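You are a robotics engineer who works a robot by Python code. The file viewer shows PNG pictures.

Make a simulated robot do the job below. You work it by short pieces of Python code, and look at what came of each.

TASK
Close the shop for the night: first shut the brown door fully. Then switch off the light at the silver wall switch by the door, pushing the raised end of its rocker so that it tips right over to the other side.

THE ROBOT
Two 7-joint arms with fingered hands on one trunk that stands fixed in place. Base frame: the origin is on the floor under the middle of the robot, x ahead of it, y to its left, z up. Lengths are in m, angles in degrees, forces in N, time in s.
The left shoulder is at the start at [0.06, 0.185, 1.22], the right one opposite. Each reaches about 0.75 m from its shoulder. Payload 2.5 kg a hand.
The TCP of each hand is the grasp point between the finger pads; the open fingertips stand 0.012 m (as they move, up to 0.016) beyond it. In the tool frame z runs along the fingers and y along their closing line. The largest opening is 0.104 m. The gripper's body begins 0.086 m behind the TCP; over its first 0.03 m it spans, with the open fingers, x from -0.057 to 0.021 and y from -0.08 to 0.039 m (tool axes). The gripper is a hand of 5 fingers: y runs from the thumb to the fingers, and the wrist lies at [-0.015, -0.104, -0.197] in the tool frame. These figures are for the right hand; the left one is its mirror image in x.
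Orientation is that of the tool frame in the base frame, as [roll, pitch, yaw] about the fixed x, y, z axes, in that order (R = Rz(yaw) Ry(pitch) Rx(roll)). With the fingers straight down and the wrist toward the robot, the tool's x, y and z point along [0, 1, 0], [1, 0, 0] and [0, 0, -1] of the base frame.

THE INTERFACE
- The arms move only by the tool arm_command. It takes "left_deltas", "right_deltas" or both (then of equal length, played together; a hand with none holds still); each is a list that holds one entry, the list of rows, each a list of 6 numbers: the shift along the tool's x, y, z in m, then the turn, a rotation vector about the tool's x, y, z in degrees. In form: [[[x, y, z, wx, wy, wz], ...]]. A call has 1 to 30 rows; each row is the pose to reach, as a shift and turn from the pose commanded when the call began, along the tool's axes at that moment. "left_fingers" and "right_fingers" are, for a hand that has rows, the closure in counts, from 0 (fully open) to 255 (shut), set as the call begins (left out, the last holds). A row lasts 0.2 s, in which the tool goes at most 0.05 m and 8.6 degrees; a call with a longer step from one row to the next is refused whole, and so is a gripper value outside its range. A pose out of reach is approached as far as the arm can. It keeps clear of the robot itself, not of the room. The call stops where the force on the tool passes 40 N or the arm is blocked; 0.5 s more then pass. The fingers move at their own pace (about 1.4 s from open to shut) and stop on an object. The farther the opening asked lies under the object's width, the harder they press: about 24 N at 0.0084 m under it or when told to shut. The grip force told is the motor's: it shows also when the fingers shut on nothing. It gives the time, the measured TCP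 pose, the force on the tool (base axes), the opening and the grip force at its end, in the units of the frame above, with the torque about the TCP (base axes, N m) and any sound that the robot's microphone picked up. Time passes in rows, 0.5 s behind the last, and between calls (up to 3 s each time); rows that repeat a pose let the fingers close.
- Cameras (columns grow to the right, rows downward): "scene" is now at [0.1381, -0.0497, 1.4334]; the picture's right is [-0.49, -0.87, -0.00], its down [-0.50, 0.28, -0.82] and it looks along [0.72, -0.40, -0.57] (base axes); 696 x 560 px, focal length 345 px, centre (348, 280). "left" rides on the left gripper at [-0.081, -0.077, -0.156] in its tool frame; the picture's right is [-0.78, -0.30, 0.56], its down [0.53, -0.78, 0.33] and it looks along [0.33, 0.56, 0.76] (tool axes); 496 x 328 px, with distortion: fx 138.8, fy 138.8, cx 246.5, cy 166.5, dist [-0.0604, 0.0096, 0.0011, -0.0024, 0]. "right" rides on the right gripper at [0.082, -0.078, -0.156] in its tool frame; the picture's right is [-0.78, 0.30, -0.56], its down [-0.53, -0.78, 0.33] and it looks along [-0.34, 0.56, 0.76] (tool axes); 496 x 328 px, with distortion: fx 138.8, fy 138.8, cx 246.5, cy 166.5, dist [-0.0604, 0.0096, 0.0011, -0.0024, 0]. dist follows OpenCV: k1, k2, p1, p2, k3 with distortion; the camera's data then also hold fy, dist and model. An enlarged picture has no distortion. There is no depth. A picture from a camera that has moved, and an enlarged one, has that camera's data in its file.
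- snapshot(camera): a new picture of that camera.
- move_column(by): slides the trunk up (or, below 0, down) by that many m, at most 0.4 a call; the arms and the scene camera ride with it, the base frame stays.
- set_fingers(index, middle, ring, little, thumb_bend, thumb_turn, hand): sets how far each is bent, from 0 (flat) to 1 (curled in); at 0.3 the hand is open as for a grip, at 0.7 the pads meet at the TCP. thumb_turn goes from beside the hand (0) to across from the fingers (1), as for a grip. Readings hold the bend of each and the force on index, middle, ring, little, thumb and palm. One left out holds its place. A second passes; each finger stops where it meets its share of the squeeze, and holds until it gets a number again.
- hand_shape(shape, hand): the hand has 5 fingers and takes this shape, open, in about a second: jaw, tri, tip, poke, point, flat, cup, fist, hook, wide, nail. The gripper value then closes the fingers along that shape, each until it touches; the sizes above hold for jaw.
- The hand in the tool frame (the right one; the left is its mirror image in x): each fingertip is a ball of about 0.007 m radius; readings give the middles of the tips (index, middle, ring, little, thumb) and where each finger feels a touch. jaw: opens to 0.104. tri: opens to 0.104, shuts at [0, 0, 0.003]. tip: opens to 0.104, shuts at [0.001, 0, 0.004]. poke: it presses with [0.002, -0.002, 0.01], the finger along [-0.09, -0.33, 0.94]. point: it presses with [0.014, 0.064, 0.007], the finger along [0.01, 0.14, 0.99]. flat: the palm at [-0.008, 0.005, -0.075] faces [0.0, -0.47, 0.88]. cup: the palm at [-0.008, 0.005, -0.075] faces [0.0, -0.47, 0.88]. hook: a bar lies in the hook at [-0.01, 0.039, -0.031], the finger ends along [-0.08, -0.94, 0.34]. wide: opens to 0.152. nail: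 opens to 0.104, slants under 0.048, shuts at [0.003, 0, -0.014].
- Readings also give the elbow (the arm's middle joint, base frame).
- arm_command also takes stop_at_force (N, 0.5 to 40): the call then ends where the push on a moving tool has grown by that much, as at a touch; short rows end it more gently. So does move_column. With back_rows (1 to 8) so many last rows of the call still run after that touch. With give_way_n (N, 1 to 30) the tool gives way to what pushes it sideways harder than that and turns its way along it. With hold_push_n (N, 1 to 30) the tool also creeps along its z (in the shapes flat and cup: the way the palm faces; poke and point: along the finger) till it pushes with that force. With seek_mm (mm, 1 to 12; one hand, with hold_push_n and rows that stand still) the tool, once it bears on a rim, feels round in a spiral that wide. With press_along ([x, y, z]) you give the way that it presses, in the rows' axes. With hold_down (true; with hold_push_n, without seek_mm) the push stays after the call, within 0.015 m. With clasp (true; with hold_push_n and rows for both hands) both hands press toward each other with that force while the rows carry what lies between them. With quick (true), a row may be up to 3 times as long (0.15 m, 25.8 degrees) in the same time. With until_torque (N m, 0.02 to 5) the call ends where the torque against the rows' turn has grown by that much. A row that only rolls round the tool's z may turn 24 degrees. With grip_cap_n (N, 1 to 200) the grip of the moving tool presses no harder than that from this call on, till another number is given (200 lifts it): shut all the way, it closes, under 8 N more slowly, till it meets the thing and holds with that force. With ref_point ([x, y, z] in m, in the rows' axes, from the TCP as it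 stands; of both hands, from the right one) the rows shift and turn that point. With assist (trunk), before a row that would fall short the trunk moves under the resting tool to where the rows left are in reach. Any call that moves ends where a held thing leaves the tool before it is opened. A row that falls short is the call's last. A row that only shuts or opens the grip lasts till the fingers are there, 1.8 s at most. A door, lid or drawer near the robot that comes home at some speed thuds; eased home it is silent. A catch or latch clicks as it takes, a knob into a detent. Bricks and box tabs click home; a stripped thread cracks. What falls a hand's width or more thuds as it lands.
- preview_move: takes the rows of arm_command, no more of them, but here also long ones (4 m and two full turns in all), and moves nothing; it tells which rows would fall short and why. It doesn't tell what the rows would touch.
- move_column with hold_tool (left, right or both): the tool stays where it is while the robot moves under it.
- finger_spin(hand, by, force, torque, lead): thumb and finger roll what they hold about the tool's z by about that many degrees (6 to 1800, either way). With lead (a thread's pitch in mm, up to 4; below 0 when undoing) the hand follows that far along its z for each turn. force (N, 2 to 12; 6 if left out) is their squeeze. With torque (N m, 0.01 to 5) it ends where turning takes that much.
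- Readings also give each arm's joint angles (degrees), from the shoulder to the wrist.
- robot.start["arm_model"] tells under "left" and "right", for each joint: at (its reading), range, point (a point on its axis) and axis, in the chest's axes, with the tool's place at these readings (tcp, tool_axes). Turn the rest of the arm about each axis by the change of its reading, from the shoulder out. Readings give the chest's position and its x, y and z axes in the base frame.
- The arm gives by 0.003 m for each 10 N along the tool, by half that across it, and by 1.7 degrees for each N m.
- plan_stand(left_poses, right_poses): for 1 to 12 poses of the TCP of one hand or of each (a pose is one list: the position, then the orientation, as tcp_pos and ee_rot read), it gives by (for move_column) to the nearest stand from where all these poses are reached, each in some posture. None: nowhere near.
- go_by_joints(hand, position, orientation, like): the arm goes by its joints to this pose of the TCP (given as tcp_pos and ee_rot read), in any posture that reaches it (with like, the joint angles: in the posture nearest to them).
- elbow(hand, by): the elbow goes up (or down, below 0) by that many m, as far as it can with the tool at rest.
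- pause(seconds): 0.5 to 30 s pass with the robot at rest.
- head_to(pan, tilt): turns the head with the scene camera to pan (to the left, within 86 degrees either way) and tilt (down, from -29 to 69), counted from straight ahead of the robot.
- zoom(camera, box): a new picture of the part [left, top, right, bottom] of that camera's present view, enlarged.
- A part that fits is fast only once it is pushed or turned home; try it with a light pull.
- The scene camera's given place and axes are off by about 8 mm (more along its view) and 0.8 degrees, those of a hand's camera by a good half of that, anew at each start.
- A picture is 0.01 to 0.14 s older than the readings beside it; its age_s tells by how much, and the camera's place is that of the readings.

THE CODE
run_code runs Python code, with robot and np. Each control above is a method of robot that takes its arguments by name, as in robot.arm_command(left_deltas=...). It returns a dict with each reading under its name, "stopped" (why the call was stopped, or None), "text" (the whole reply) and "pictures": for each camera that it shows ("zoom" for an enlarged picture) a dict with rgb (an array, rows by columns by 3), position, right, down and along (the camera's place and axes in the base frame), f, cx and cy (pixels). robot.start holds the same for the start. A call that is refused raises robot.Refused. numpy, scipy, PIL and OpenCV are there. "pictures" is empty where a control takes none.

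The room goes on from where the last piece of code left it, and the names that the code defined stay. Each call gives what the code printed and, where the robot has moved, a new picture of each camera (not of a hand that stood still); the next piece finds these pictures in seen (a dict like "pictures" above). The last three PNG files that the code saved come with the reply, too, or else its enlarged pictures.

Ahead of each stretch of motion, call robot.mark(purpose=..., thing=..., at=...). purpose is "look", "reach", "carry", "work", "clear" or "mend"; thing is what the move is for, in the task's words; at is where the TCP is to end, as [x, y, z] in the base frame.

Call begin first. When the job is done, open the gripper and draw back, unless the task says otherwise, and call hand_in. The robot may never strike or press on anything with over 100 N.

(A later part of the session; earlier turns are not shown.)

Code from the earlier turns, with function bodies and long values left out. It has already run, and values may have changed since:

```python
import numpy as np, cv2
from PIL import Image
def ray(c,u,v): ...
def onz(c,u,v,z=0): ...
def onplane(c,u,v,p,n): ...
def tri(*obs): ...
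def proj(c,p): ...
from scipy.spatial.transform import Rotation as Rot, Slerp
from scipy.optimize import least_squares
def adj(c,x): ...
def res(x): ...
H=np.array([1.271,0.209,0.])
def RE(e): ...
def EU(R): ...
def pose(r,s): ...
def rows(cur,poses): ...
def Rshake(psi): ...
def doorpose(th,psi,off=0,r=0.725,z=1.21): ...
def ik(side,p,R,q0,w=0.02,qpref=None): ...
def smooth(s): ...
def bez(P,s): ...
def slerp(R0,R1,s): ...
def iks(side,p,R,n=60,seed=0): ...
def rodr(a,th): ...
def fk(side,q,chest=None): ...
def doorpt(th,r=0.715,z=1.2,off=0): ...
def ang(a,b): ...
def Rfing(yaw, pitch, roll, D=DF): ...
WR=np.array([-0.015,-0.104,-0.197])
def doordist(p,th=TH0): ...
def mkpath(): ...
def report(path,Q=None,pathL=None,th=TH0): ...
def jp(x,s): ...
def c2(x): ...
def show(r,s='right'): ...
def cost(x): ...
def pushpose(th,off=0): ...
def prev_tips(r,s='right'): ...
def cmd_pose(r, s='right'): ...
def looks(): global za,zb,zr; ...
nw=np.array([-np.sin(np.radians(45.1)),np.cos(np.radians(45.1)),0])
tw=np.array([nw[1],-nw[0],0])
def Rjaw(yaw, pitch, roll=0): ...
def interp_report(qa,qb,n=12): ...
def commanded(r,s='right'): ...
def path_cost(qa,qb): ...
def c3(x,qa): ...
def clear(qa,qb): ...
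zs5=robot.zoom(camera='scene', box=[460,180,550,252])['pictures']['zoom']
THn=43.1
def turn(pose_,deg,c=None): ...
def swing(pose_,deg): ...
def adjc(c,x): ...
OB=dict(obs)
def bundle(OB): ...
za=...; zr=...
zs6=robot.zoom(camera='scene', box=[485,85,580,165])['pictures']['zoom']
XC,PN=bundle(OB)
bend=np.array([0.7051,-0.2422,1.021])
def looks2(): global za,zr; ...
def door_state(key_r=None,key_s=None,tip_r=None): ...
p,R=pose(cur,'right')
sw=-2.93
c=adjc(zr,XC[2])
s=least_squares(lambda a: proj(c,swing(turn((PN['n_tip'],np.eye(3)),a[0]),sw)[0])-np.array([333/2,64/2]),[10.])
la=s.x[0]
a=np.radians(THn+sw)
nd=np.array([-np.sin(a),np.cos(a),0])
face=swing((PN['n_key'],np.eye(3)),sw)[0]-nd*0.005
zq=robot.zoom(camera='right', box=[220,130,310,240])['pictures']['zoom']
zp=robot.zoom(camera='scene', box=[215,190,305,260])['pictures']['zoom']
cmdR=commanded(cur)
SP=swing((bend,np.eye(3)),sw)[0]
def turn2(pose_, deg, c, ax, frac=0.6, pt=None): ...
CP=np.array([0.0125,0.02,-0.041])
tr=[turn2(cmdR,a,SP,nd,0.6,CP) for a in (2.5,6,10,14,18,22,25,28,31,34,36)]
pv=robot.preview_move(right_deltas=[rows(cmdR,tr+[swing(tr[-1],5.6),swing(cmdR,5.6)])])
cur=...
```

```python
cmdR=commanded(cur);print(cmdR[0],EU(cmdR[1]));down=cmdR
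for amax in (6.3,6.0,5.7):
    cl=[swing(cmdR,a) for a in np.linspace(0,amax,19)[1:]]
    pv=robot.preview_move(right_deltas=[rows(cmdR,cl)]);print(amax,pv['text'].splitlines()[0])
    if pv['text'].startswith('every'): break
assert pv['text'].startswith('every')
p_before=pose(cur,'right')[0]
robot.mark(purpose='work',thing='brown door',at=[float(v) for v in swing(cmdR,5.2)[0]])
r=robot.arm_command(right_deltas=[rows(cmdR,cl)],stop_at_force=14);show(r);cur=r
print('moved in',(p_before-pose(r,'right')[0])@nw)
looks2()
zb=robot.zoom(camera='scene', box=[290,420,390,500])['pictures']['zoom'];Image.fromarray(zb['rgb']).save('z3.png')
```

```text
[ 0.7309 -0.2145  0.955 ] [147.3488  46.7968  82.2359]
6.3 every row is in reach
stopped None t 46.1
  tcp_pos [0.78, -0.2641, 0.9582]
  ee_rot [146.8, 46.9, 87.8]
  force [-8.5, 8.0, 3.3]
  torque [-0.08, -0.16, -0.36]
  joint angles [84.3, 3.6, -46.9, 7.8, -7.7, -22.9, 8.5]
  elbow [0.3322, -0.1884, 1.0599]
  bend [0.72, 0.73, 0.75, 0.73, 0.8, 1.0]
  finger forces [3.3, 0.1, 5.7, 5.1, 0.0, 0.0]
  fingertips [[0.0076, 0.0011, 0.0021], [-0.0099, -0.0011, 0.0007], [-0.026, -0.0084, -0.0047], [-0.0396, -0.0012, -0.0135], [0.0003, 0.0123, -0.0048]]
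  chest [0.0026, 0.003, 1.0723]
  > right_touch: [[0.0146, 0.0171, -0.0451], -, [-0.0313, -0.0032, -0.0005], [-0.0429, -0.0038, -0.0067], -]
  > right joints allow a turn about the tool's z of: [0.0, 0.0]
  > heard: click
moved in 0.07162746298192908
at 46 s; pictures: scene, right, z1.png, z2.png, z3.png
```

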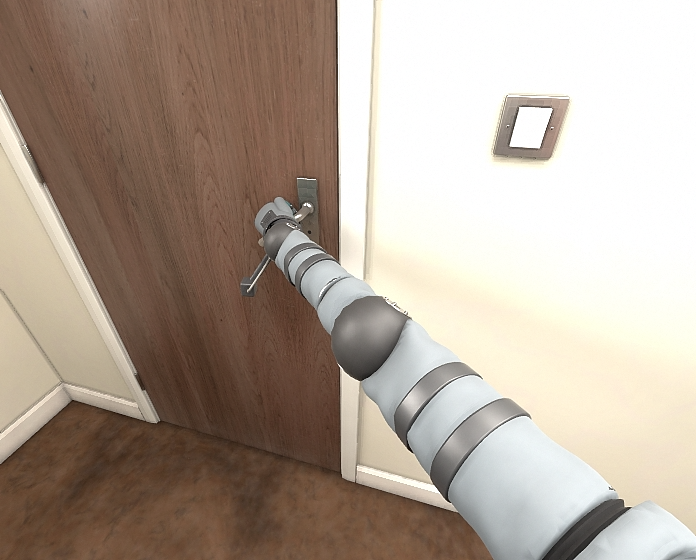

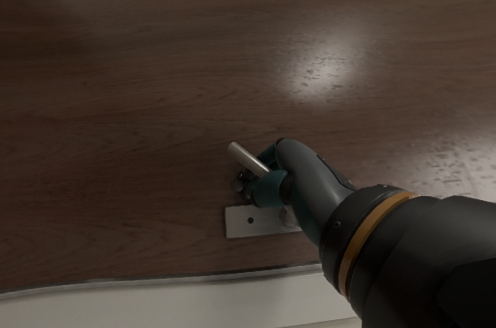

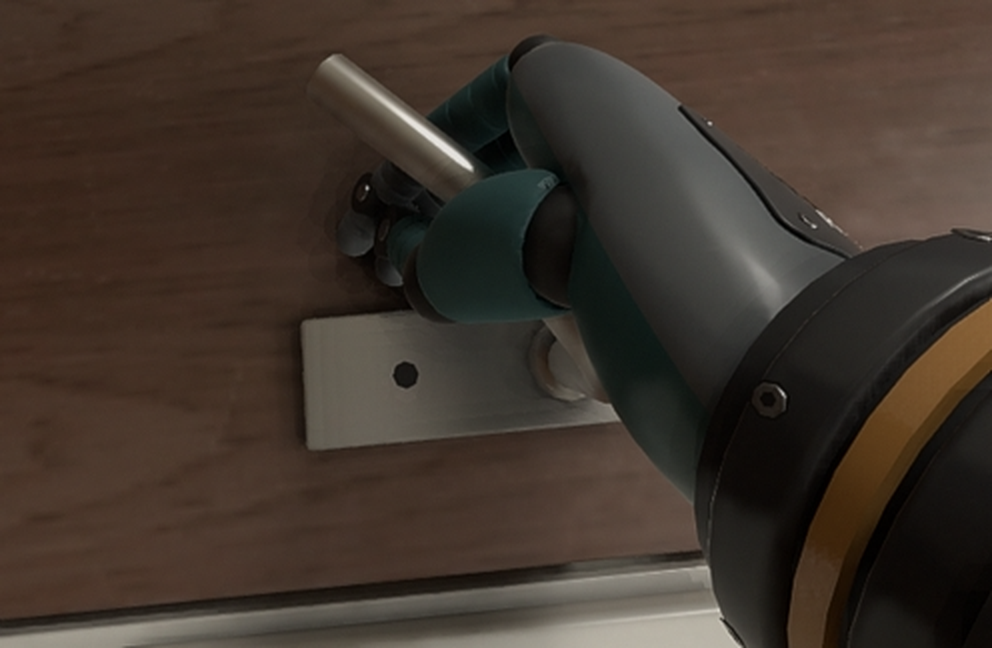

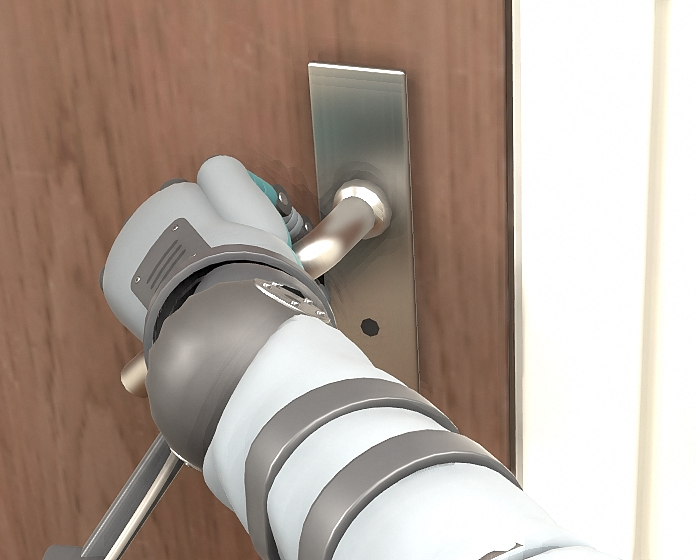

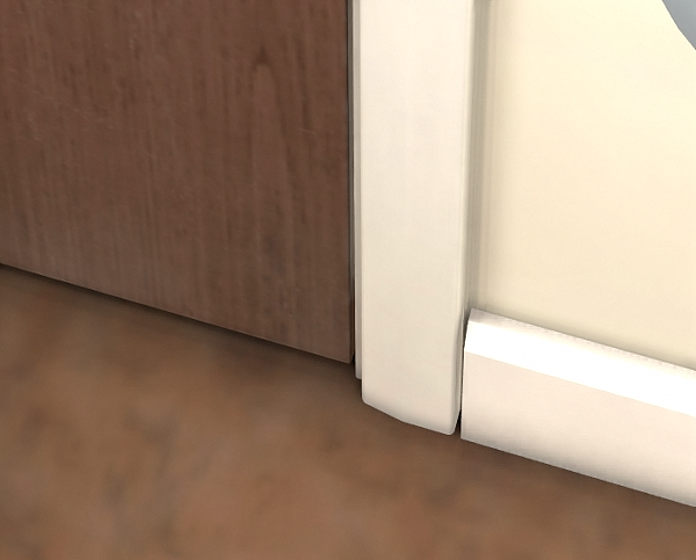

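```python
cmdR=commanded(cur);print(cmdR[0],EU(cmdR[1]))
SPc=swing((bend,np.eye(3)),2.3)[0]; CP=np.array([0.0146,0.0171,-0.0451])
up=[]
for i,a in enumerate((2,6,11,17,23,29,34,39,43,45)):
    pp,RR=turn2(cmdR,-a,SPc,nw,0.95,CP); up.append((pp+nw*0.0025*min(1,(i+1)/2),RR))
print(up[-1][0],EU(up[-1][1]),up[-1][0]+up[-1][1]@CP)
for ps in up[::3]: print(np.linalg.norm(ps[0]+ps[1]@WR-[0.06,-0.185,1.07]))
pv=robot.preview_move(right_deltas=[rows(cmdR,up)]);print(pv['text'].splitlines()[0])
assert pv['text'].startswith('every')
robot.mark(purpose='work',thing='handle of the brown door',at=[float(v) for v in up[-1][0]])
r=robot.arm_command(right_deltas=[rows(cmdR,up)]);show(r);cur=r
looks2()
zb=robot.zoom(camera='scene', box=[290,420,390,500])['pictures']['zoom'];Image.fromarray(zb['rgb']).save('z3.png')
```

```text
[ 0.7805 -0.2709  0.9552] [147.3363  46.7969  88.4986]
[ 0.8033 -0.2445  0.9998] [118.927   11.3982  73.7738] [ 0.7793 -0.215   1.033 ]
0.528196953253122
0.5261084944643919
0.527282221658476
0.52941940484994
every row is in reach
stopped None t 49.9
  tcp_pos [0.803, -0.2407, 0.9967]
  ee_rot [119.1, 11.4, 73.8]
  force [-7.9, 5.9, -4.0]
  torque [0.07, -0.13, -0.36]
  joint angles [83.2, 4.3, -98.0, 7.0, -33.7, -23.5, 120.0]
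  elbow [0.329, -0.1852, 1.0387]
  bend [0.72, 0.73, 0.74, 0.73, 0.8, 1.0]
  finger forces [0.1, 0.1, 6.6, 3.9, 0.0, 0.0]
  fingertips [[0.0081, -0.0004, 0.0023], [-0.0112, -0.0019, 0.0009], [-0.0261, -0.0063, -0.0043], [-0.0383, 0.0016, -0.0132], [0.0004, 0.0119, -0.0053]]
  chest [0.0031, 0.0023, 1.0725]
  > right_touch: [-, -, [-0.0315, -0.0019, -0.0005], [-0.0421, 0.001, -0.0078], -]
  > right joints allow a turn about the tool's z of: [0.0, -30.0]
  > heard: thud
at 50 s; pictures: scene, right, z1.png, z2.png, z3.png
```

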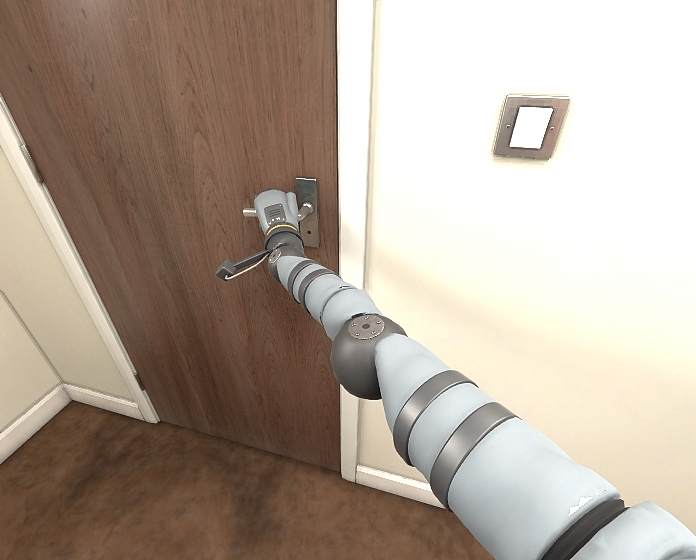

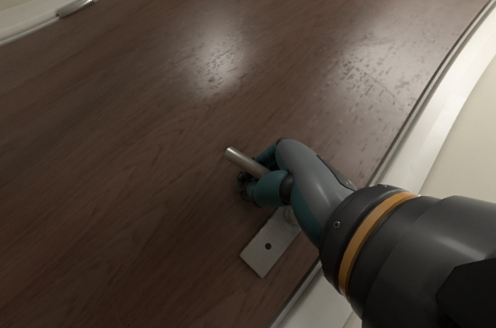

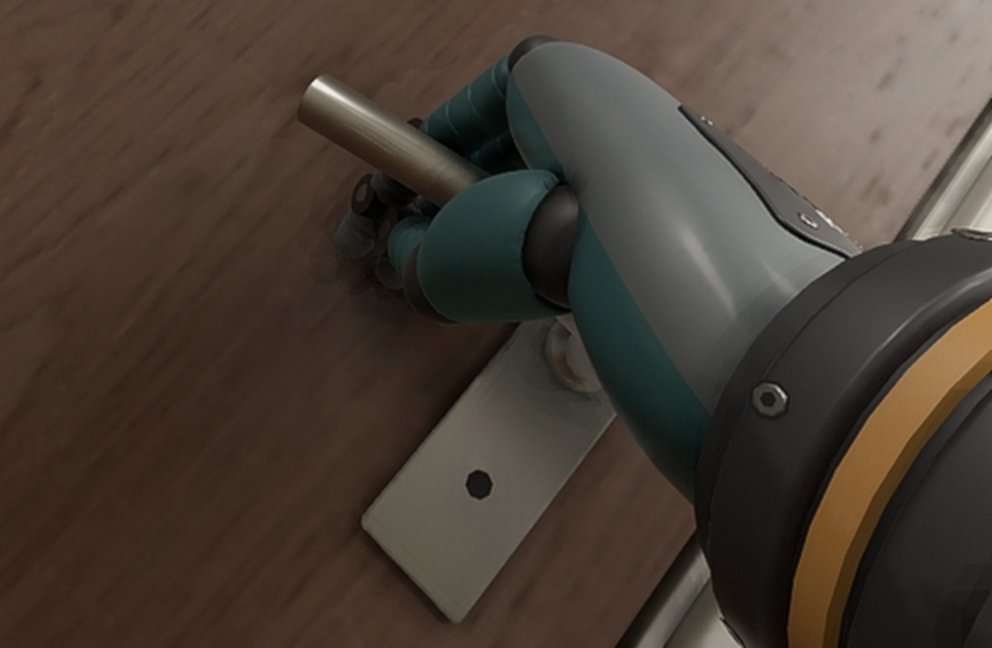

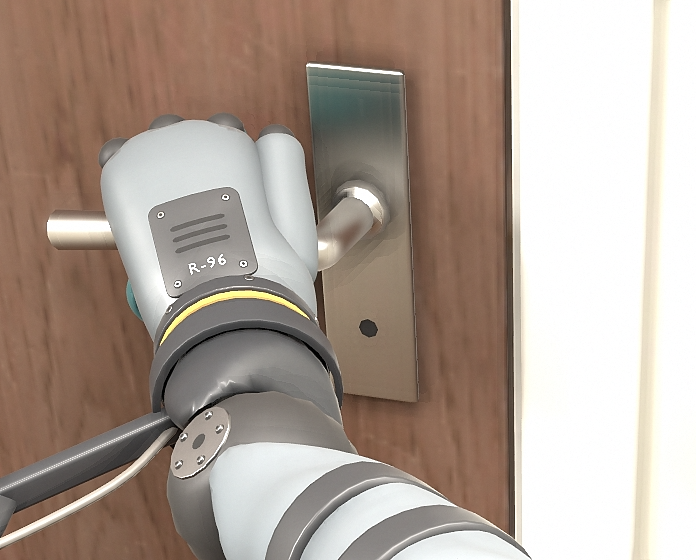

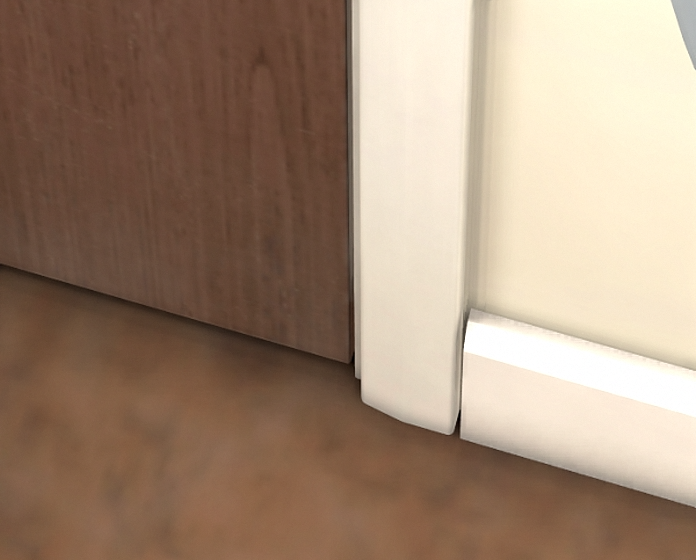

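```python
SO=dict(sl=((195,280),(177,281)),sr=((488,311),(488,297)),rtr=((484,203),(494,162)),rtl=((267,180),(259,146)),rbl=((211,401),(190,420)),rbr=((412,425),(404,434)))
SWP={}
for k,(a,b) in SO.items():
    p,e=tri((adjc(zs5,XC[0]),*a),(adjc(zs6,XC[0]),*b));SWP[k]=p;print(k,p,np.round(e,4),'r %.4f out %.4f'%(-(p-H)@tw,(p-H)@nw))
p,R=pose(cur,'right')
c=adjc(zr,XC[2]); s=least_squares(lambda a: proj(c,swing(turn((PN['n_tip'],np.eye(3)),a[0]),2.4)[0])-np.array([314/2,99/2]),[0.]);print('lever',s.x,s.fun)
print(tri((adjc(zr,XC[2]),479/2,485/2),(adjc(za,XC[0]),368,328)))
for k in('n_tip','n_kink','n_bend'): print(k,R.T@(swing((PN[k],np.eye(3)),2.4)[0]-p))
for f in cur['right_fingertips']: print('out',(p+R@np.array(f)-H)@nw)
zz=robot.zoom(camera='scene', box=[503,98,558,155])['pictures']['zoom']
Image.fromarray(zz['rgb']).save('z1.png')
```

```text
sl [ 0.5177 -0.5375  1.1926] [0.0002 0.0002] r 1.0605 out 0.0067
sr [ 0.4742 -0.5819  1.1927] [0.0003 0.0003] r 1.1227 out 0.0062
rtr [ 0.4768 -0.5731  1.2188] [0. 0.] r 1.1146 out 0.0105
rtl [ 0.5064 -0.5384  1.2203] [0.0003 0.0003] r 1.0691 out 0.0140
rbl [ 0.5086 -0.5417  1.1651] [0.0002 0.0002] r 1.0699 out 0.0101
rbr [ 0.4777 -0.5725  1.1652] [0.0002 0.0002] r 1.1136 out 0.0103
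lever [-0.8867] [-1.5601 -1.5447]
(array([ 0.7555, -0.2967,  0.9686]), [0.0015246334490692486, 0.0015246334490696101])
n_tip [ 0.0505  0.0218 -0.0274]
n_kink [ 0.0039  0.0048 -0.0537]
n_bend [-0.0497 -0.0201 -0.0671]
out 0.016154173116704213
out 0.008721810345519011
out 0.0074451637243033286
out 0.006219235597052281
out 0.014478195560372071
at 50 s; pictures: z1.png
```

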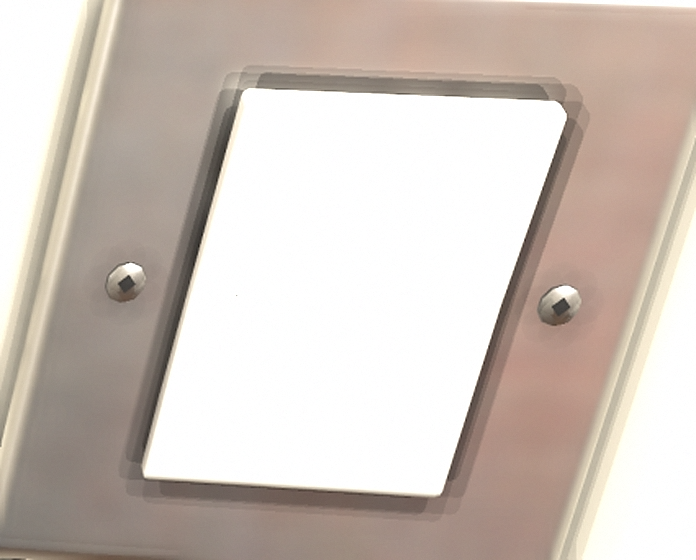

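```python
cmdR=commanded(cur);print(cmdR[0],EU(cmdR[1]))
TIPP=np.array([0.014,0.064,0.007])
PS=H-tw*1.092+nw*0.014+[0,0,1.209]
RS_=Rjaw(-43,18)
way=PS+nw*0.085+tw*0.07+[0,0,-0.01]
W=(way-RS_@TIPP,RS_)
zb_=-cmdR[1][:,2]
out=[(cmdR[0]+zb_*d,cmdR[1]) for d in (0.004,0.011,0.02,0.031,0.045,0.062)]
p0=out[-1][0];N=13
for i in range(1,N+1):
    u=i/N; s=0.75*u+1.5*u*u-1.25*u**3
    out.append((bez([p0,p0+zb_*0.09,W[0]+tw*0.1+nw*0.03,W[0]],s),slerp(cmdR[1],RS_,smooth(u))))
JP=np.array([[0.006,0.059,0.003],[-0.011,0.059,0.004],[-0.028,0.06,0],[-0.043,0.057,-0.019],[0,-0.06,0.002],[-0.05,0.06,-0.04]])
lev=[swing((PN[a]*(1-s)+PN[b]*s,np.eye(3)),2.4)[0] for a,b in(('n_tip','n_kink'),('n_kink','n_bend')) for s in np.linspace(0,1,8)]
last=cmdR[0]
for p,R in out:
    pts=p+JP@R.T;print(np.round(p,3),'wall %.3f lever %.3f step %.3f'%(((pts-H)@nw).min(),np.linalg.norm(pts[:,None]-np.array(lev)[None],axis=2).min(),np.linalg.norm(p-last)));last=p
press=(PS-nw*0.015-RS_@TIPP,RS_)
pv=robot.preview_move(right_deltas=[rows(cmdR,out+[(press[0]+nw*0.04,RS_),press])]);print(pv['text'].splitlines()[0])
assert pv['text'].startswith('every')
robot.mark(purpose='clear',thing='handle of the brown door',at=[float(v) for v in W[0]])
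r=robot.arm_command(right_deltas=[rows(cmdR,out)],right_fingers=0);show(r);cur=r;cmdR=W
if r['stopped'] is None:
    robot.mark(purpose='reach',thing='silver wall switch',at=[float(v) for v in PS-RS_@TIPP])
    r=robot.hand_shape(shape='point',hand='right');show(r);cur=r
sn=robot.snapshot(camera='right')['pictures']['right'];uv=proj(adjc(sn,XC[2]),PS-[0,0,0.016]);print(uv)
zr7=robot.zoom(camera='right', box=[int(uv[0]-42),int(uv[1]-30),int(uv[0]+42),int(uv[1]+30)])['pictures']['zoom']
za=robot.zoom(camera='scene', box=[235,165,375,280])['pictures']['zoom']
zb=robot.zoom(camera='scene', box=[290,420,390,500])['pictures']['zoom']
Image.fromarray(zr7['rgb']).resize((992,648),Image.LANCZOS).save('z1.png');Image.fromarray(za['rgb']).save('z2.png');Image.fromarray(zb['rgb']).save('z3.png')
```

```text
[ 0.803  -0.2449  0.9998] [118.9292  11.4009  73.7827]
[ 0.8   -0.244  1.002] wall -0.019 lever 0.066 step 0.004
[ 0.794 -0.241  1.005] wall -0.014 lever 0.063 step 0.007
[ 0.787 -0.238  1.009] wall -0.006 lever 0.059 step 0.009
[ 0.778 -0.234  1.015] wall 0.003 lever 0.056 step 0.011
[ 0.766 -0.23   1.021] wall 0.014 lever 0.054 step 0.014
[ 0.753 -0.224  1.029] wall 0.028 lever 0.053 step 0.017
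[ 0.737 -0.22   1.038] wall 0.042 lever 0.055 step 0.018
[ 0.714 -0.222  1.049] wall 0.057 lever 0.062 step 0.025
[ 0.686 -0.23   1.063] wall 0.072 lever 0.076 step 0.033
[ 0.652 -0.246  1.077] wall 0.086 lever 0.101 step 0.040
[ 0.615 -0.269  1.092] wall 0.097 lever 0.135 step 0.046
[ 0.577 -0.297  1.106] wall 0.106 lever 0.175 step 0.049
[ 0.542 -0.327  1.119] wall 0.111 lever 0.214 step 0.048
[ 0.512 -0.357  1.128] wall 0.112 lever 0.251 step 0.044
[ 0.488 -0.384  1.134] wall 0.111 lever 0.282 step 0.037
[ 0.47  -0.407  1.138] wall 0.109 lever 0.306 step 0.029
[ 0.459 -0.423  1.14 ] wall 0.106 lever 0.322 step 0.020
[ 0.453 -0.434  1.14 ] wall 0.103 lever 0.331 step 0.012
[ 0.451 -0.437  1.14 ] wall 0.103 lever 0.334 step 0.004
every row is in reach
stopped None t 54.4
  tcp_pos [0.4498, -0.437, 1.1406]
  ee_rot [108.2, -0.1, 47.1]
  force [-0.1, 0.1, -0.4]
  torque [0.01, -0.01, -0.03]
  joint angles [88.0, 90.7, -79.9, 132.9, -13.0, -83.9, 86.0]
  elbow [0.0792, -0.455, 1.0757]
  bend [0.31, 0.3, 0.3, 0.32, 0.33, 0.97]
  finger forces [0.0, 0.0, 0.0, 0.1, 0.0, 0.0]
  fingertips [[0.0057, 0.0592, 0.0029], [-0.0113, 0.0592, 0.0037], [-0.0273, 0.0605, -0.0007], [-0.0416, 0.0563, -0.0183], [0.0002, -0.0586, 0.0017]]
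  chest [0.0018, -0.0001, 1.0728]
  > right joints allow a turn about the tool's z of: [40.0, -270.0]
stopped None t 56.0
  tcp_pos [0.4498, -0.4369, 1.1405]
  ee_rot [108.3, -0.1, 46.9]
  force [0.6, 0.5, -1.0]
  torque [0.02, -0.02, -0.02]
  joint angles [88.0, 90.7, -79.9, 132.9, -13.0, -83.9, 86.1]
  elbow [0.0792, -0.455, 1.0757]
  bend [0.25, 0.98, 0.98, 0.96, 0.0, 0.27]
  finger forces [0.1, 0.1, 0.0, 0.1, 0.0, 0.0]
  fingertips [[0.0138, 0.0679, -0.0018], [-0.0107, -0.0066, -0.0552], [-0.0252, -0.0103, -0.0602], [-0.0377, -0.0092, -0.0614], [0.0275, 0.0378, -0.0261]]
  chest [0.0018, -0.0001, 1.0728]
[253.3925 179.991 ]
at 56 s; pictures: scene, right, z1.png, z2.png, z3.png
```

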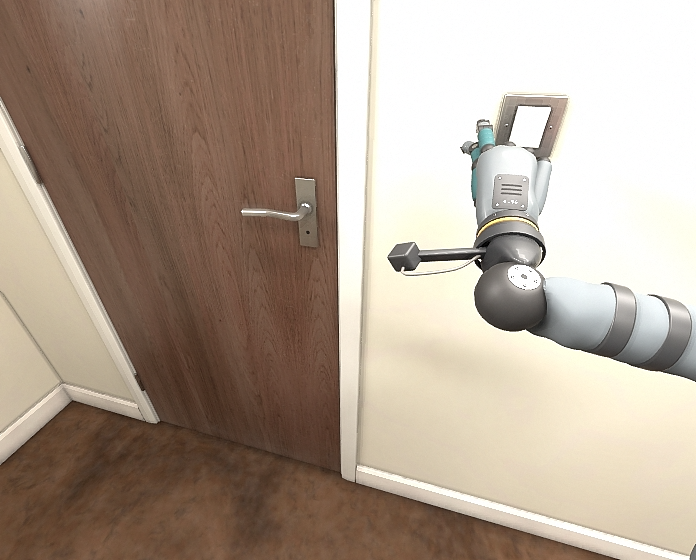

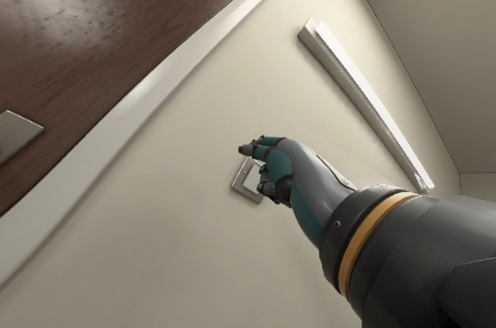

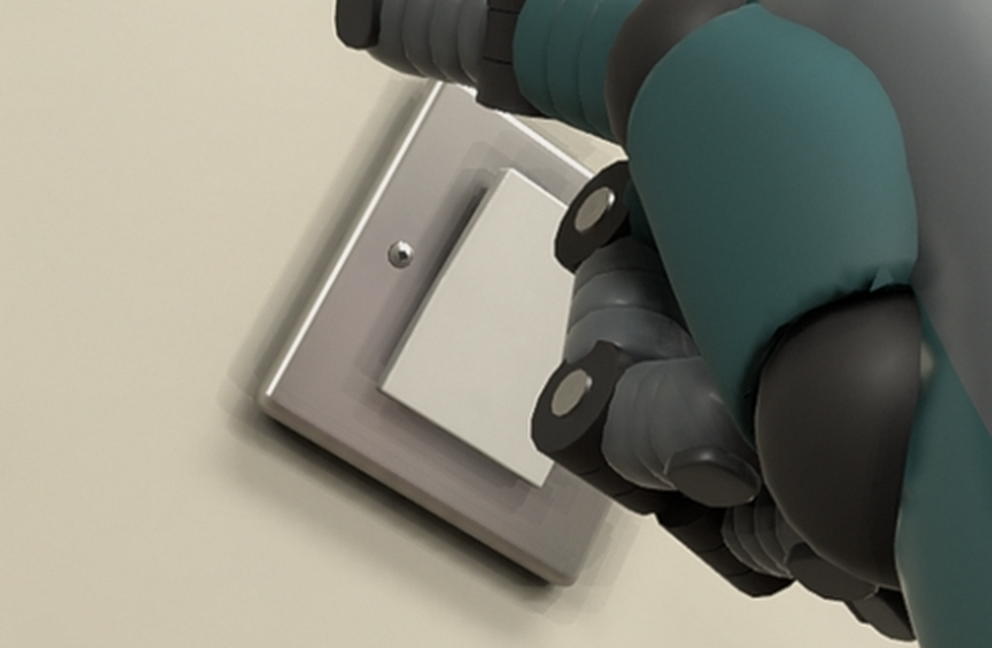

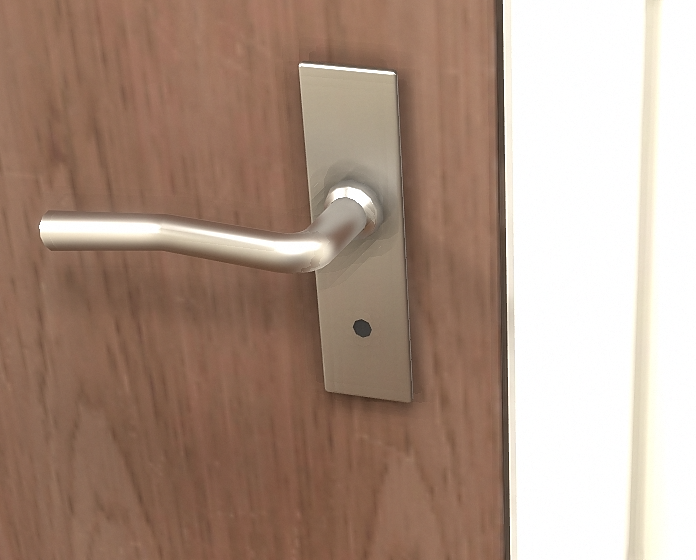

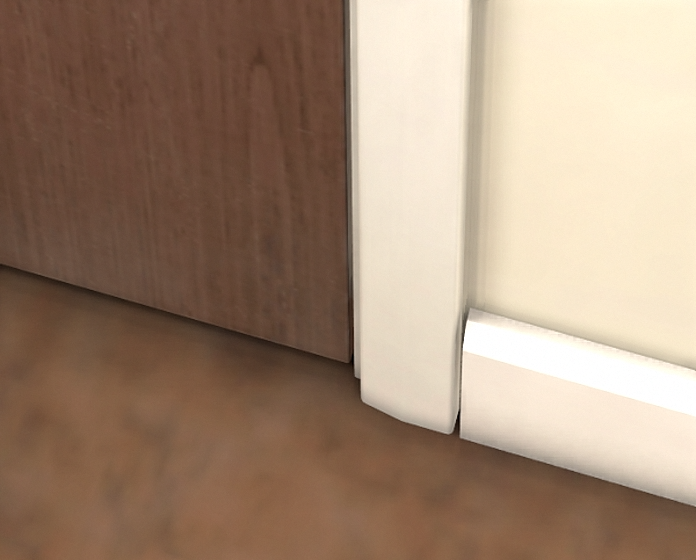

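```python
S7=dict(seen)
SO=dict(sl=((195,280),(177,281),(402,253)),rtl=((269,184),(262,150),(513,168)),rbl=((212,402),(191,421),(381,389)),rbr=((412,425),(404,434),(541,486)))
for k,(a,b,c_) in SO.items(): OB['s_'+k]=(None,[(0,zs5,*a),(0,zs6,*b),(2,zr7,c_[0]/2,c_[1]/2)])
OB['s_sr']=(None,[(0,zs5,488,311),(0,zs6,488,297)])
XC,PN=bundle(OB)
for k,p in PN.items():
    if k[:2]=='s_':print(k,p,'r %.4f out %.4f'%(-(p-H)@tw,(p-H)@nw))
zs7=robot.zoom(camera='scene', box=[460,85,580,180])['pictures']['zoom']
p,R=pose(cur,'right');tipc=p+R@np.array(cur['right_fingertips'][0]);print('tip',tipc,'r %.4f out %.4f'%(-(tipc-H)@tw,(tipc-H)@nw))
im=zs7['rgb'].copy();c=adjc(zs7,XC[0])
for f in cur['right_fingertips']:
    uv=proj(c,p+R@np.array(f));cv2.circle(im,(int(uv[0]),int(uv[1])),3,(255,0,0),-1)
for k in PN:
    if k[:2]=='s_':uv=proj(c,PN[k]);cv2.circle(im,(int(uv[0]),int(uv[1])),2,(0,0,255),-1)
Image.fromarray(im).save('z1.png')
zq=robot.zoom(camera='right', box=[236,155,270,195])['pictures']['zoom']
Image.fromarray(zq['rgb']).resize((992,648),Image.LANCZOS).save('z2.png')
```

```text
cost 19.218029136934437
s_sl [ 0.5099 -0.5333  1.1951] r 1.0630 out 0.0151
s_rtl [ 0.4967 -0.5334  1.222 ] r 1.0725 out 0.0244
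s_rbl [ 0.5014 -0.5381  1.1674] r 1.0724 out 0.0177
s_rbr [ 0.4708 -0.5687  1.1676] r 1.1157 out 0.0179
s_sr [ 0.4686 -0.5804  1.1942] r 1.1256 out 0.0112
tip [ 0.4735 -0.4403  1.2056] r 1.0229 out 0.1066
at 56 s; pictures: z1.png, z2.png
```

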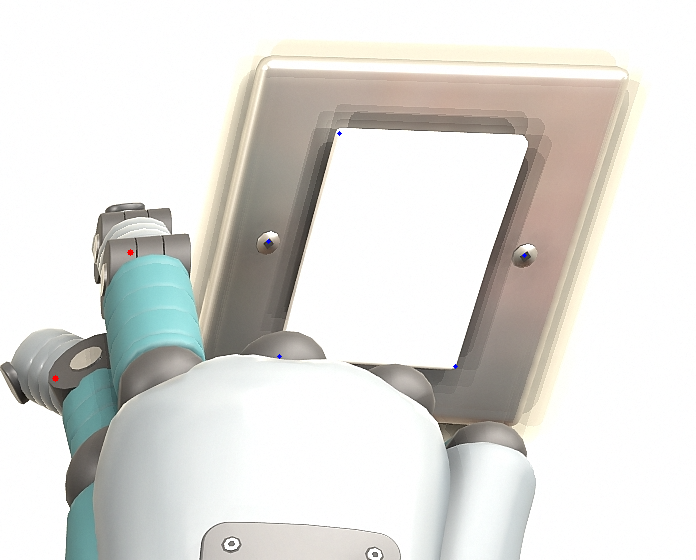

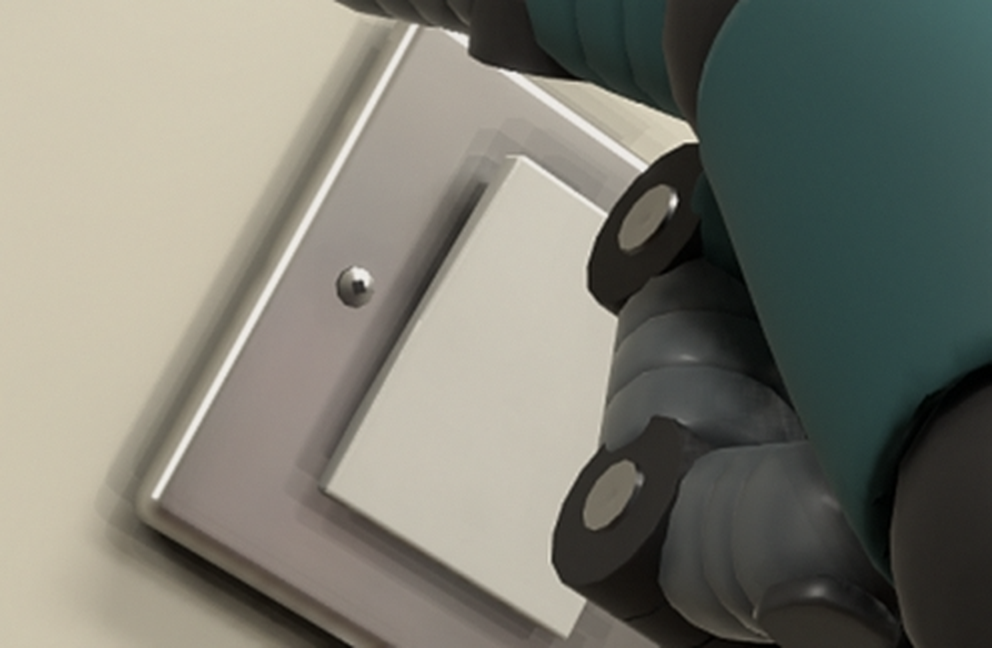

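```python
TI=np.array(cur['right_fingertips'][0])
PS=H-tw*1.094+nw*0.022+[0,0,1.2115]
def tippose(off): return (PS+nw*(0.008+off)-RS_@TI,RS_)
cmdR=commanded(cur);print(cmdR[0],W[0])
pre=tippose(0.016);N=7
app=[(bez([cmdR[0],pre[0]+nw*0.035,pre[0]],smooth(i/N)*0.7+0.3*(1-(1-i/N)**2)),slerp(cmdR[1],RS_,i/N)) for i in range(1,N+1)]
prs=[tippose(o) for o in np.r_[0.012,0.008,np.arange(0.0055,-0.021,-0.0025)]]
pv=robot.preview_move(right_deltas=[rows(cmdR,app+prs)]);print(pv['text'].splitlines()[0])
assert pv['text'].startswith('every')
robot.mark(purpose='reach',thing='silver wall switch',at=[float(v) for v in pre[0]])
r=robot.arm_command(right_deltas=[rows(cmdR,app)]);cur=r
p,R=pose(r,'right');tipc=p+R@np.array(r['right_fingertips'][0]);print(r['stopped'],'tip',tipc,'r %.4f out %.4f'%(-(tipc-H)@tw,(tipc-H)@nw))
if r['stopped'] is None and np.linalg.norm(p-pre[0])<0.004:
    robot.mark(purpose='work',thing='raised end of the rocker of the silver wall switch',at=[float(v) for v in tippose(-0.006)[0]])
    r=robot.arm_command(right_deltas=[rows(pre,prs)],stop_at_force=9);show(r);cur=r
    p,R=pose(r,'right');tipc=p+R@np.array(r['right_fingertips'][0]);print('tip',tipc,'r %.4f out %.4f'%(-(tipc-H)@tw,(tipc-H)@nw))
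zs=robot.zoom(camera='scene', box=[470,80,590,175])['pictures']['zoom']
zq=robot.zoom(camera='right', box=[205,130,295,200])['pictures']['zoom']
Image.fromarray(zs['rgb']).save('z1.png');Image.fromarray(zq['rgb']).resize((992,648),Image.LANCZOS).save('z2.png')
```

```text
[ 0.4517 -0.4367  1.1396] [ 0.4506 -0.4373  1.1403]
every row is in reach
None tip [ 0.466  -0.5356  1.2047] r 1.0956 out 0.0446
stopped stopped in row 11 (right hand): the force on the tool changed by as much as was asked; the commanded pose now lies on the row's line, as far along as the tool got t 60.5
  tcp_pos [0.4593, -0.5468, 1.1475]
  ee_rot [107.3, 0.1, 47.2]
  force [-2.7, 3.2, -1.4]
  torque [-0.13, -0.17, 0.01]
  joint angles [86.8, 99.3, -78.9, 113.9, -15.3, -57.1, 94.4]
  elbow [0.0368, -0.4536, 1.0746]
  bend [0.28, 1.0, 1.0, 1.0, 0.99, 0.87]
  finger forces [3.5, 0.1, 0.0, 0.0, 0.0, 0.1]
  fingertips [[0.0132, 0.063, 0.0003], [-0.0099, -0.0075, -0.0583], [-0.0247, -0.0102, -0.0621], [-0.0361, -0.0101, -0.067], [0.0177, 0.0306, -0.0272]]
  chest [0.0018, 0.0011, 1.0706]
  > right_touch: [[0.0095, 0.0694, 0.005], -, -, -, -]
  > right joints allow a turn about the tool's z of: [110.0, -330.0]
  > heard: click
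  > stopped in row 11 (right hand): the force on the tool changed by as much as was asked; the commanded pose now lies on the row's line, as far along as the tool got
tip [ 0.4823 -0.55    1.2075] r 1.0943 out 0.0229
at 61 s; pictures: scene, right, z1.png, z2.png
```

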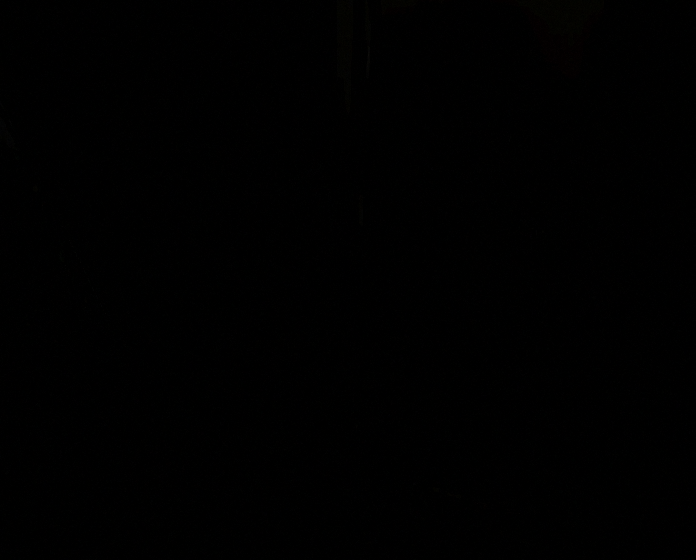

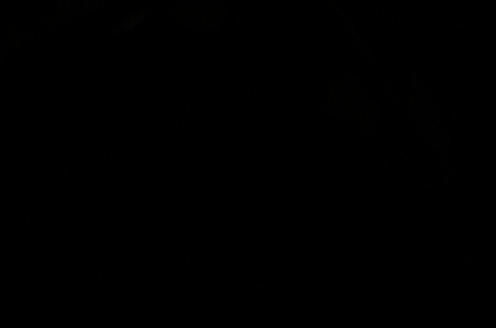

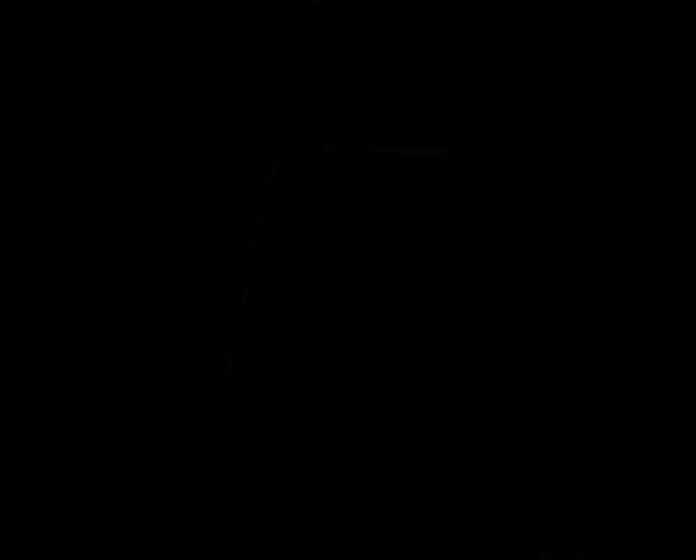

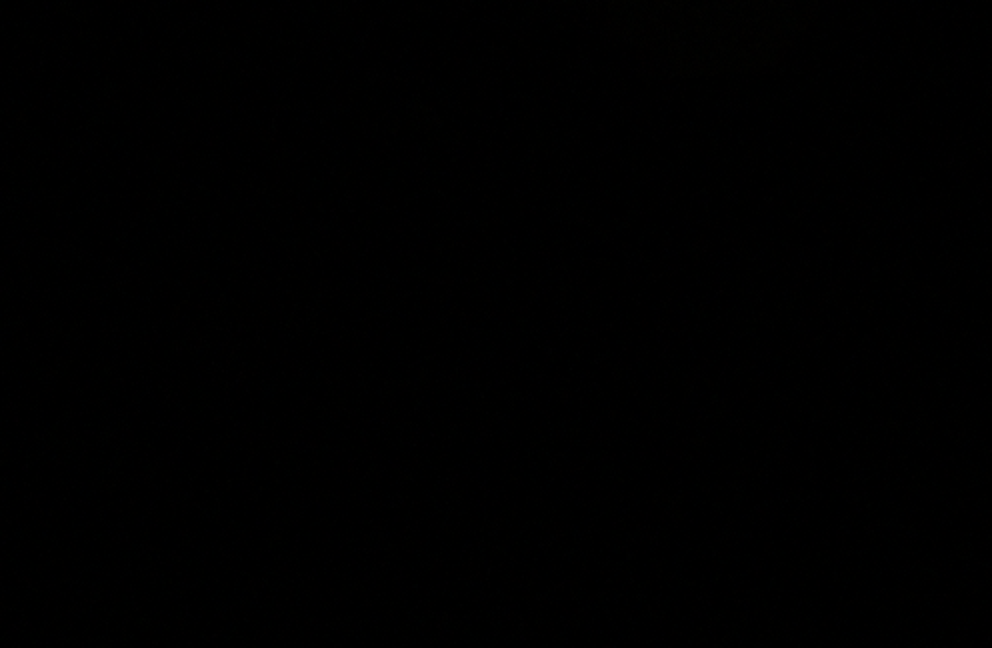

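```python
cmdR=commanded(cur)
end=cmdR[0]+nw*0.11+tw*0.03+[0,0,-0.06]
N=9
ret=[(bez([cmdR[0],cmdR[0]+nw*0.07,end],smooth(i/N)*0.8+0.2*i/N),cmdR[1]) for i in range(1,N+1)]
pv=robot.preview_move(right_deltas=[rows(cmdR,ret)]);print(pv['text'].splitlines()[0])
assert pv['text'].startswith('every')
robot.mark(purpose='clear',thing='silver wall switch',at=[float(v) for v in end])
r=robot.arm_command(right_deltas=[rows(cmdR,ret)]);show(r)
r=robot.hand_shape(shape='jaw',hand='right');show(r);cur=r;print(r['right_finger_gap'])
def stack(cam,box=None,n=8):
    A=[]
    for i in range(n):
        pc=robot.snapshot(camera=cam)['pictures'][cam] if box is None else robot.zoom(camera=cam,box=box)['pictures']['zoom']
        A.append(pc['rgb'].astype(float))
    a=cv2.GaussianBlur(np.mean(A,0),(0,0),1.2);print(cam,a.mean(),a.max())
    a=(a-np.percentile(a,1))/(np.percentile(a,99.5)-np.percentile(a,1)+1e-6)
    return (np.clip(a,0,1)**0.7*255).astype(np.uint8),pc
im,_=stack('scene');Image.fromarray(im).save('z1.png')
im,zs9=stack('scene',[503,98,558,155]);Image.fromarray(im).save('z2.png')
sn=robot.snapshot(camera='right')['pictures']['right'];uv=proj(adjc(sn,XC[2]),PS-[0,0,0.016]);print(uv)
im,zr9=stack('right',[int(uv[0]-36),int(uv[1]-26),int(uv[0]+36),int(uv[1]+26)]);Image.fromarray(im).resize((992,648),Image.LANCZOS).save('z3.png')
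```

```text
every row is in reach
stopped None t 62.7
  tcp_pos [0.4031, -0.4482, 1.0868]
  ee_rot [107.9, 0.1, 47.1]
  force [0.2, 0.2, -0.9]
  torque [0.03, -0.01, 0.03]
  joint angles [80.1, 103.0, -87.6, 141.5, -24.6, -84.1, 98.9]
  elbow [0.0196, -0.4502, 1.0777]
  bend [0.29, 1.0, 1.0, 1.0, 0.99, 0.87]
  finger forces [0.0, 0.0, 0.0, 0.0, 0.0, 0.0]
  fingertips [[0.0139, 0.0637, 0.0], [-0.0099, -0.0075, -0.0583], [-0.0247, -0.0102, -0.0621], [-0.0361, -0.0101, -0.067], [0.0177, 0.0306, -0.0272]]
  chest [0.0023, 0.0008, 1.0706]
  > right joints allow a turn about the tool's z of: [30.0, -110.0]
stopped None t 63.6
  tcp_pos [0.4034, -0.4484, 1.0861]
  ee_rot [107.9, 0.1, 47.3]
  force [0.4, 0.2, 0.1]
  torque [-0.03, -0.04, -0.02]
  joint angles [80.1, 103.1, -87.6, 141.4, -24.4, -84.0, 98.8]
  elbow [0.0196, -0.4502, 1.0777]
  bend [0.31, 0.37, 0.36, 0.42, 0.34, 0.96]
  finger forces [0.0, 0.0, 0.1, 0.0, 0.0, 0.0]
  fingertips [[0.0065, 0.0589, 0.0031], [-0.0111, 0.0499, 0.004], [-0.0286, 0.0514, 0.0025], [-0.0425, 0.0458, -0.0144], [0.0023, -0.0545, 0.0023]]
  chest [0.0023, 0.0008, 1.0706]
0.092
scene 0.4483970056988042 4.925710905196835
scene 0.47159487809598166 3.393297130655701
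[248.388  152.6444]
right 0.2821812558239193 1.1808990599555453
at 64 s; pictures: scene, right, z1.png, z2.png, z3.png
```

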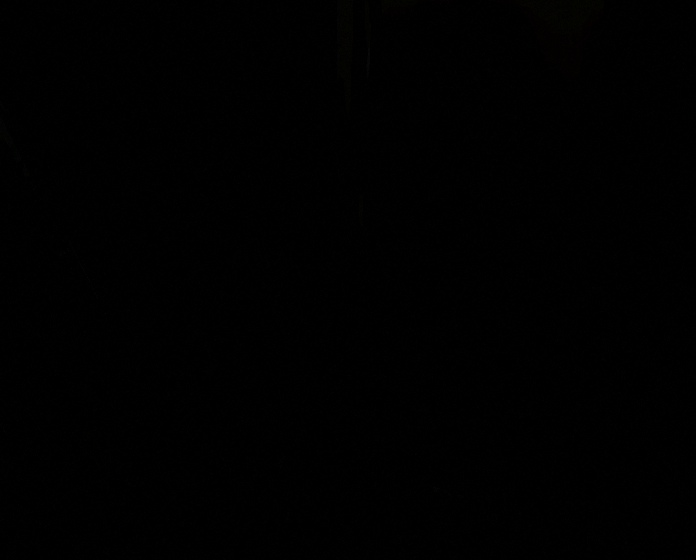

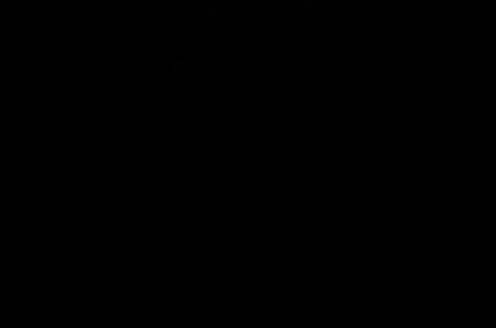

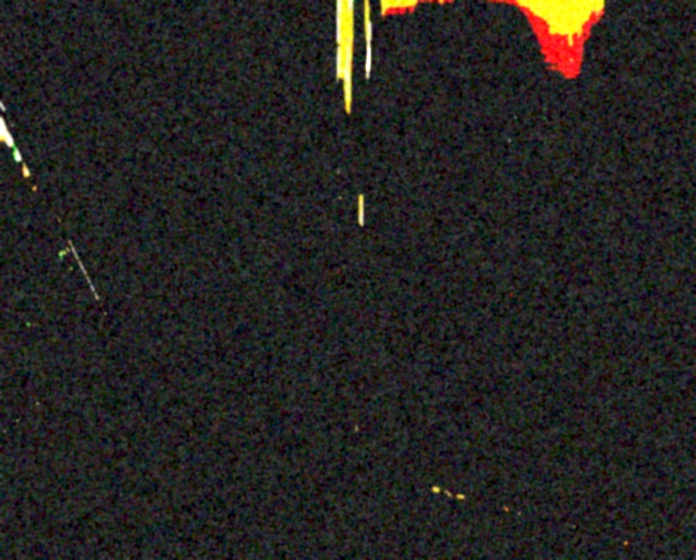

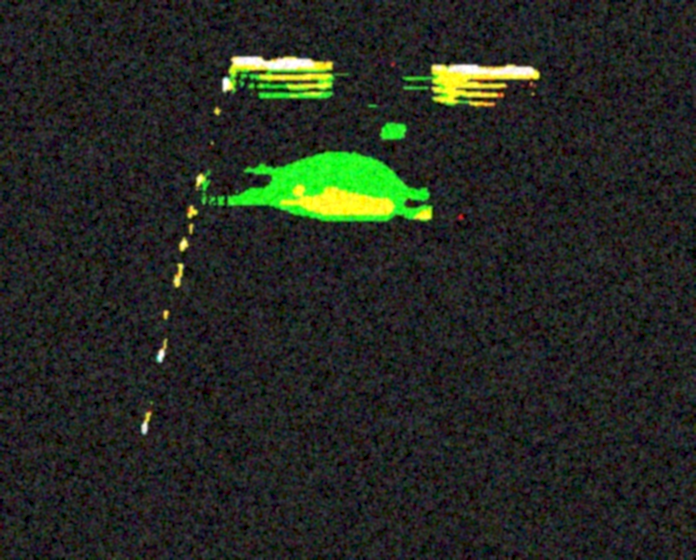

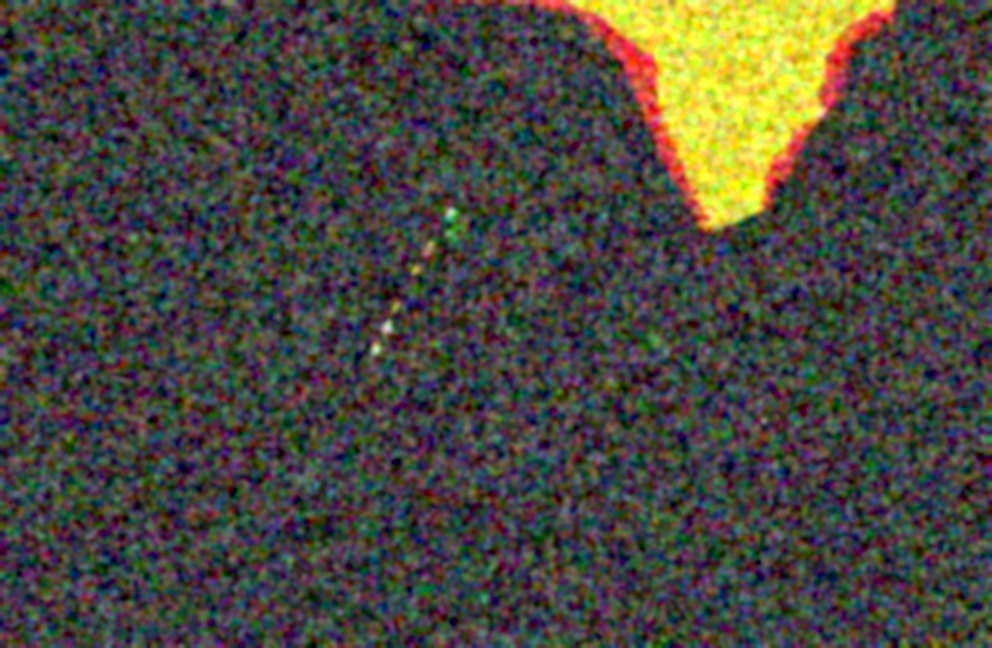

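Request:
hand_in()

```text
Handed in.
```

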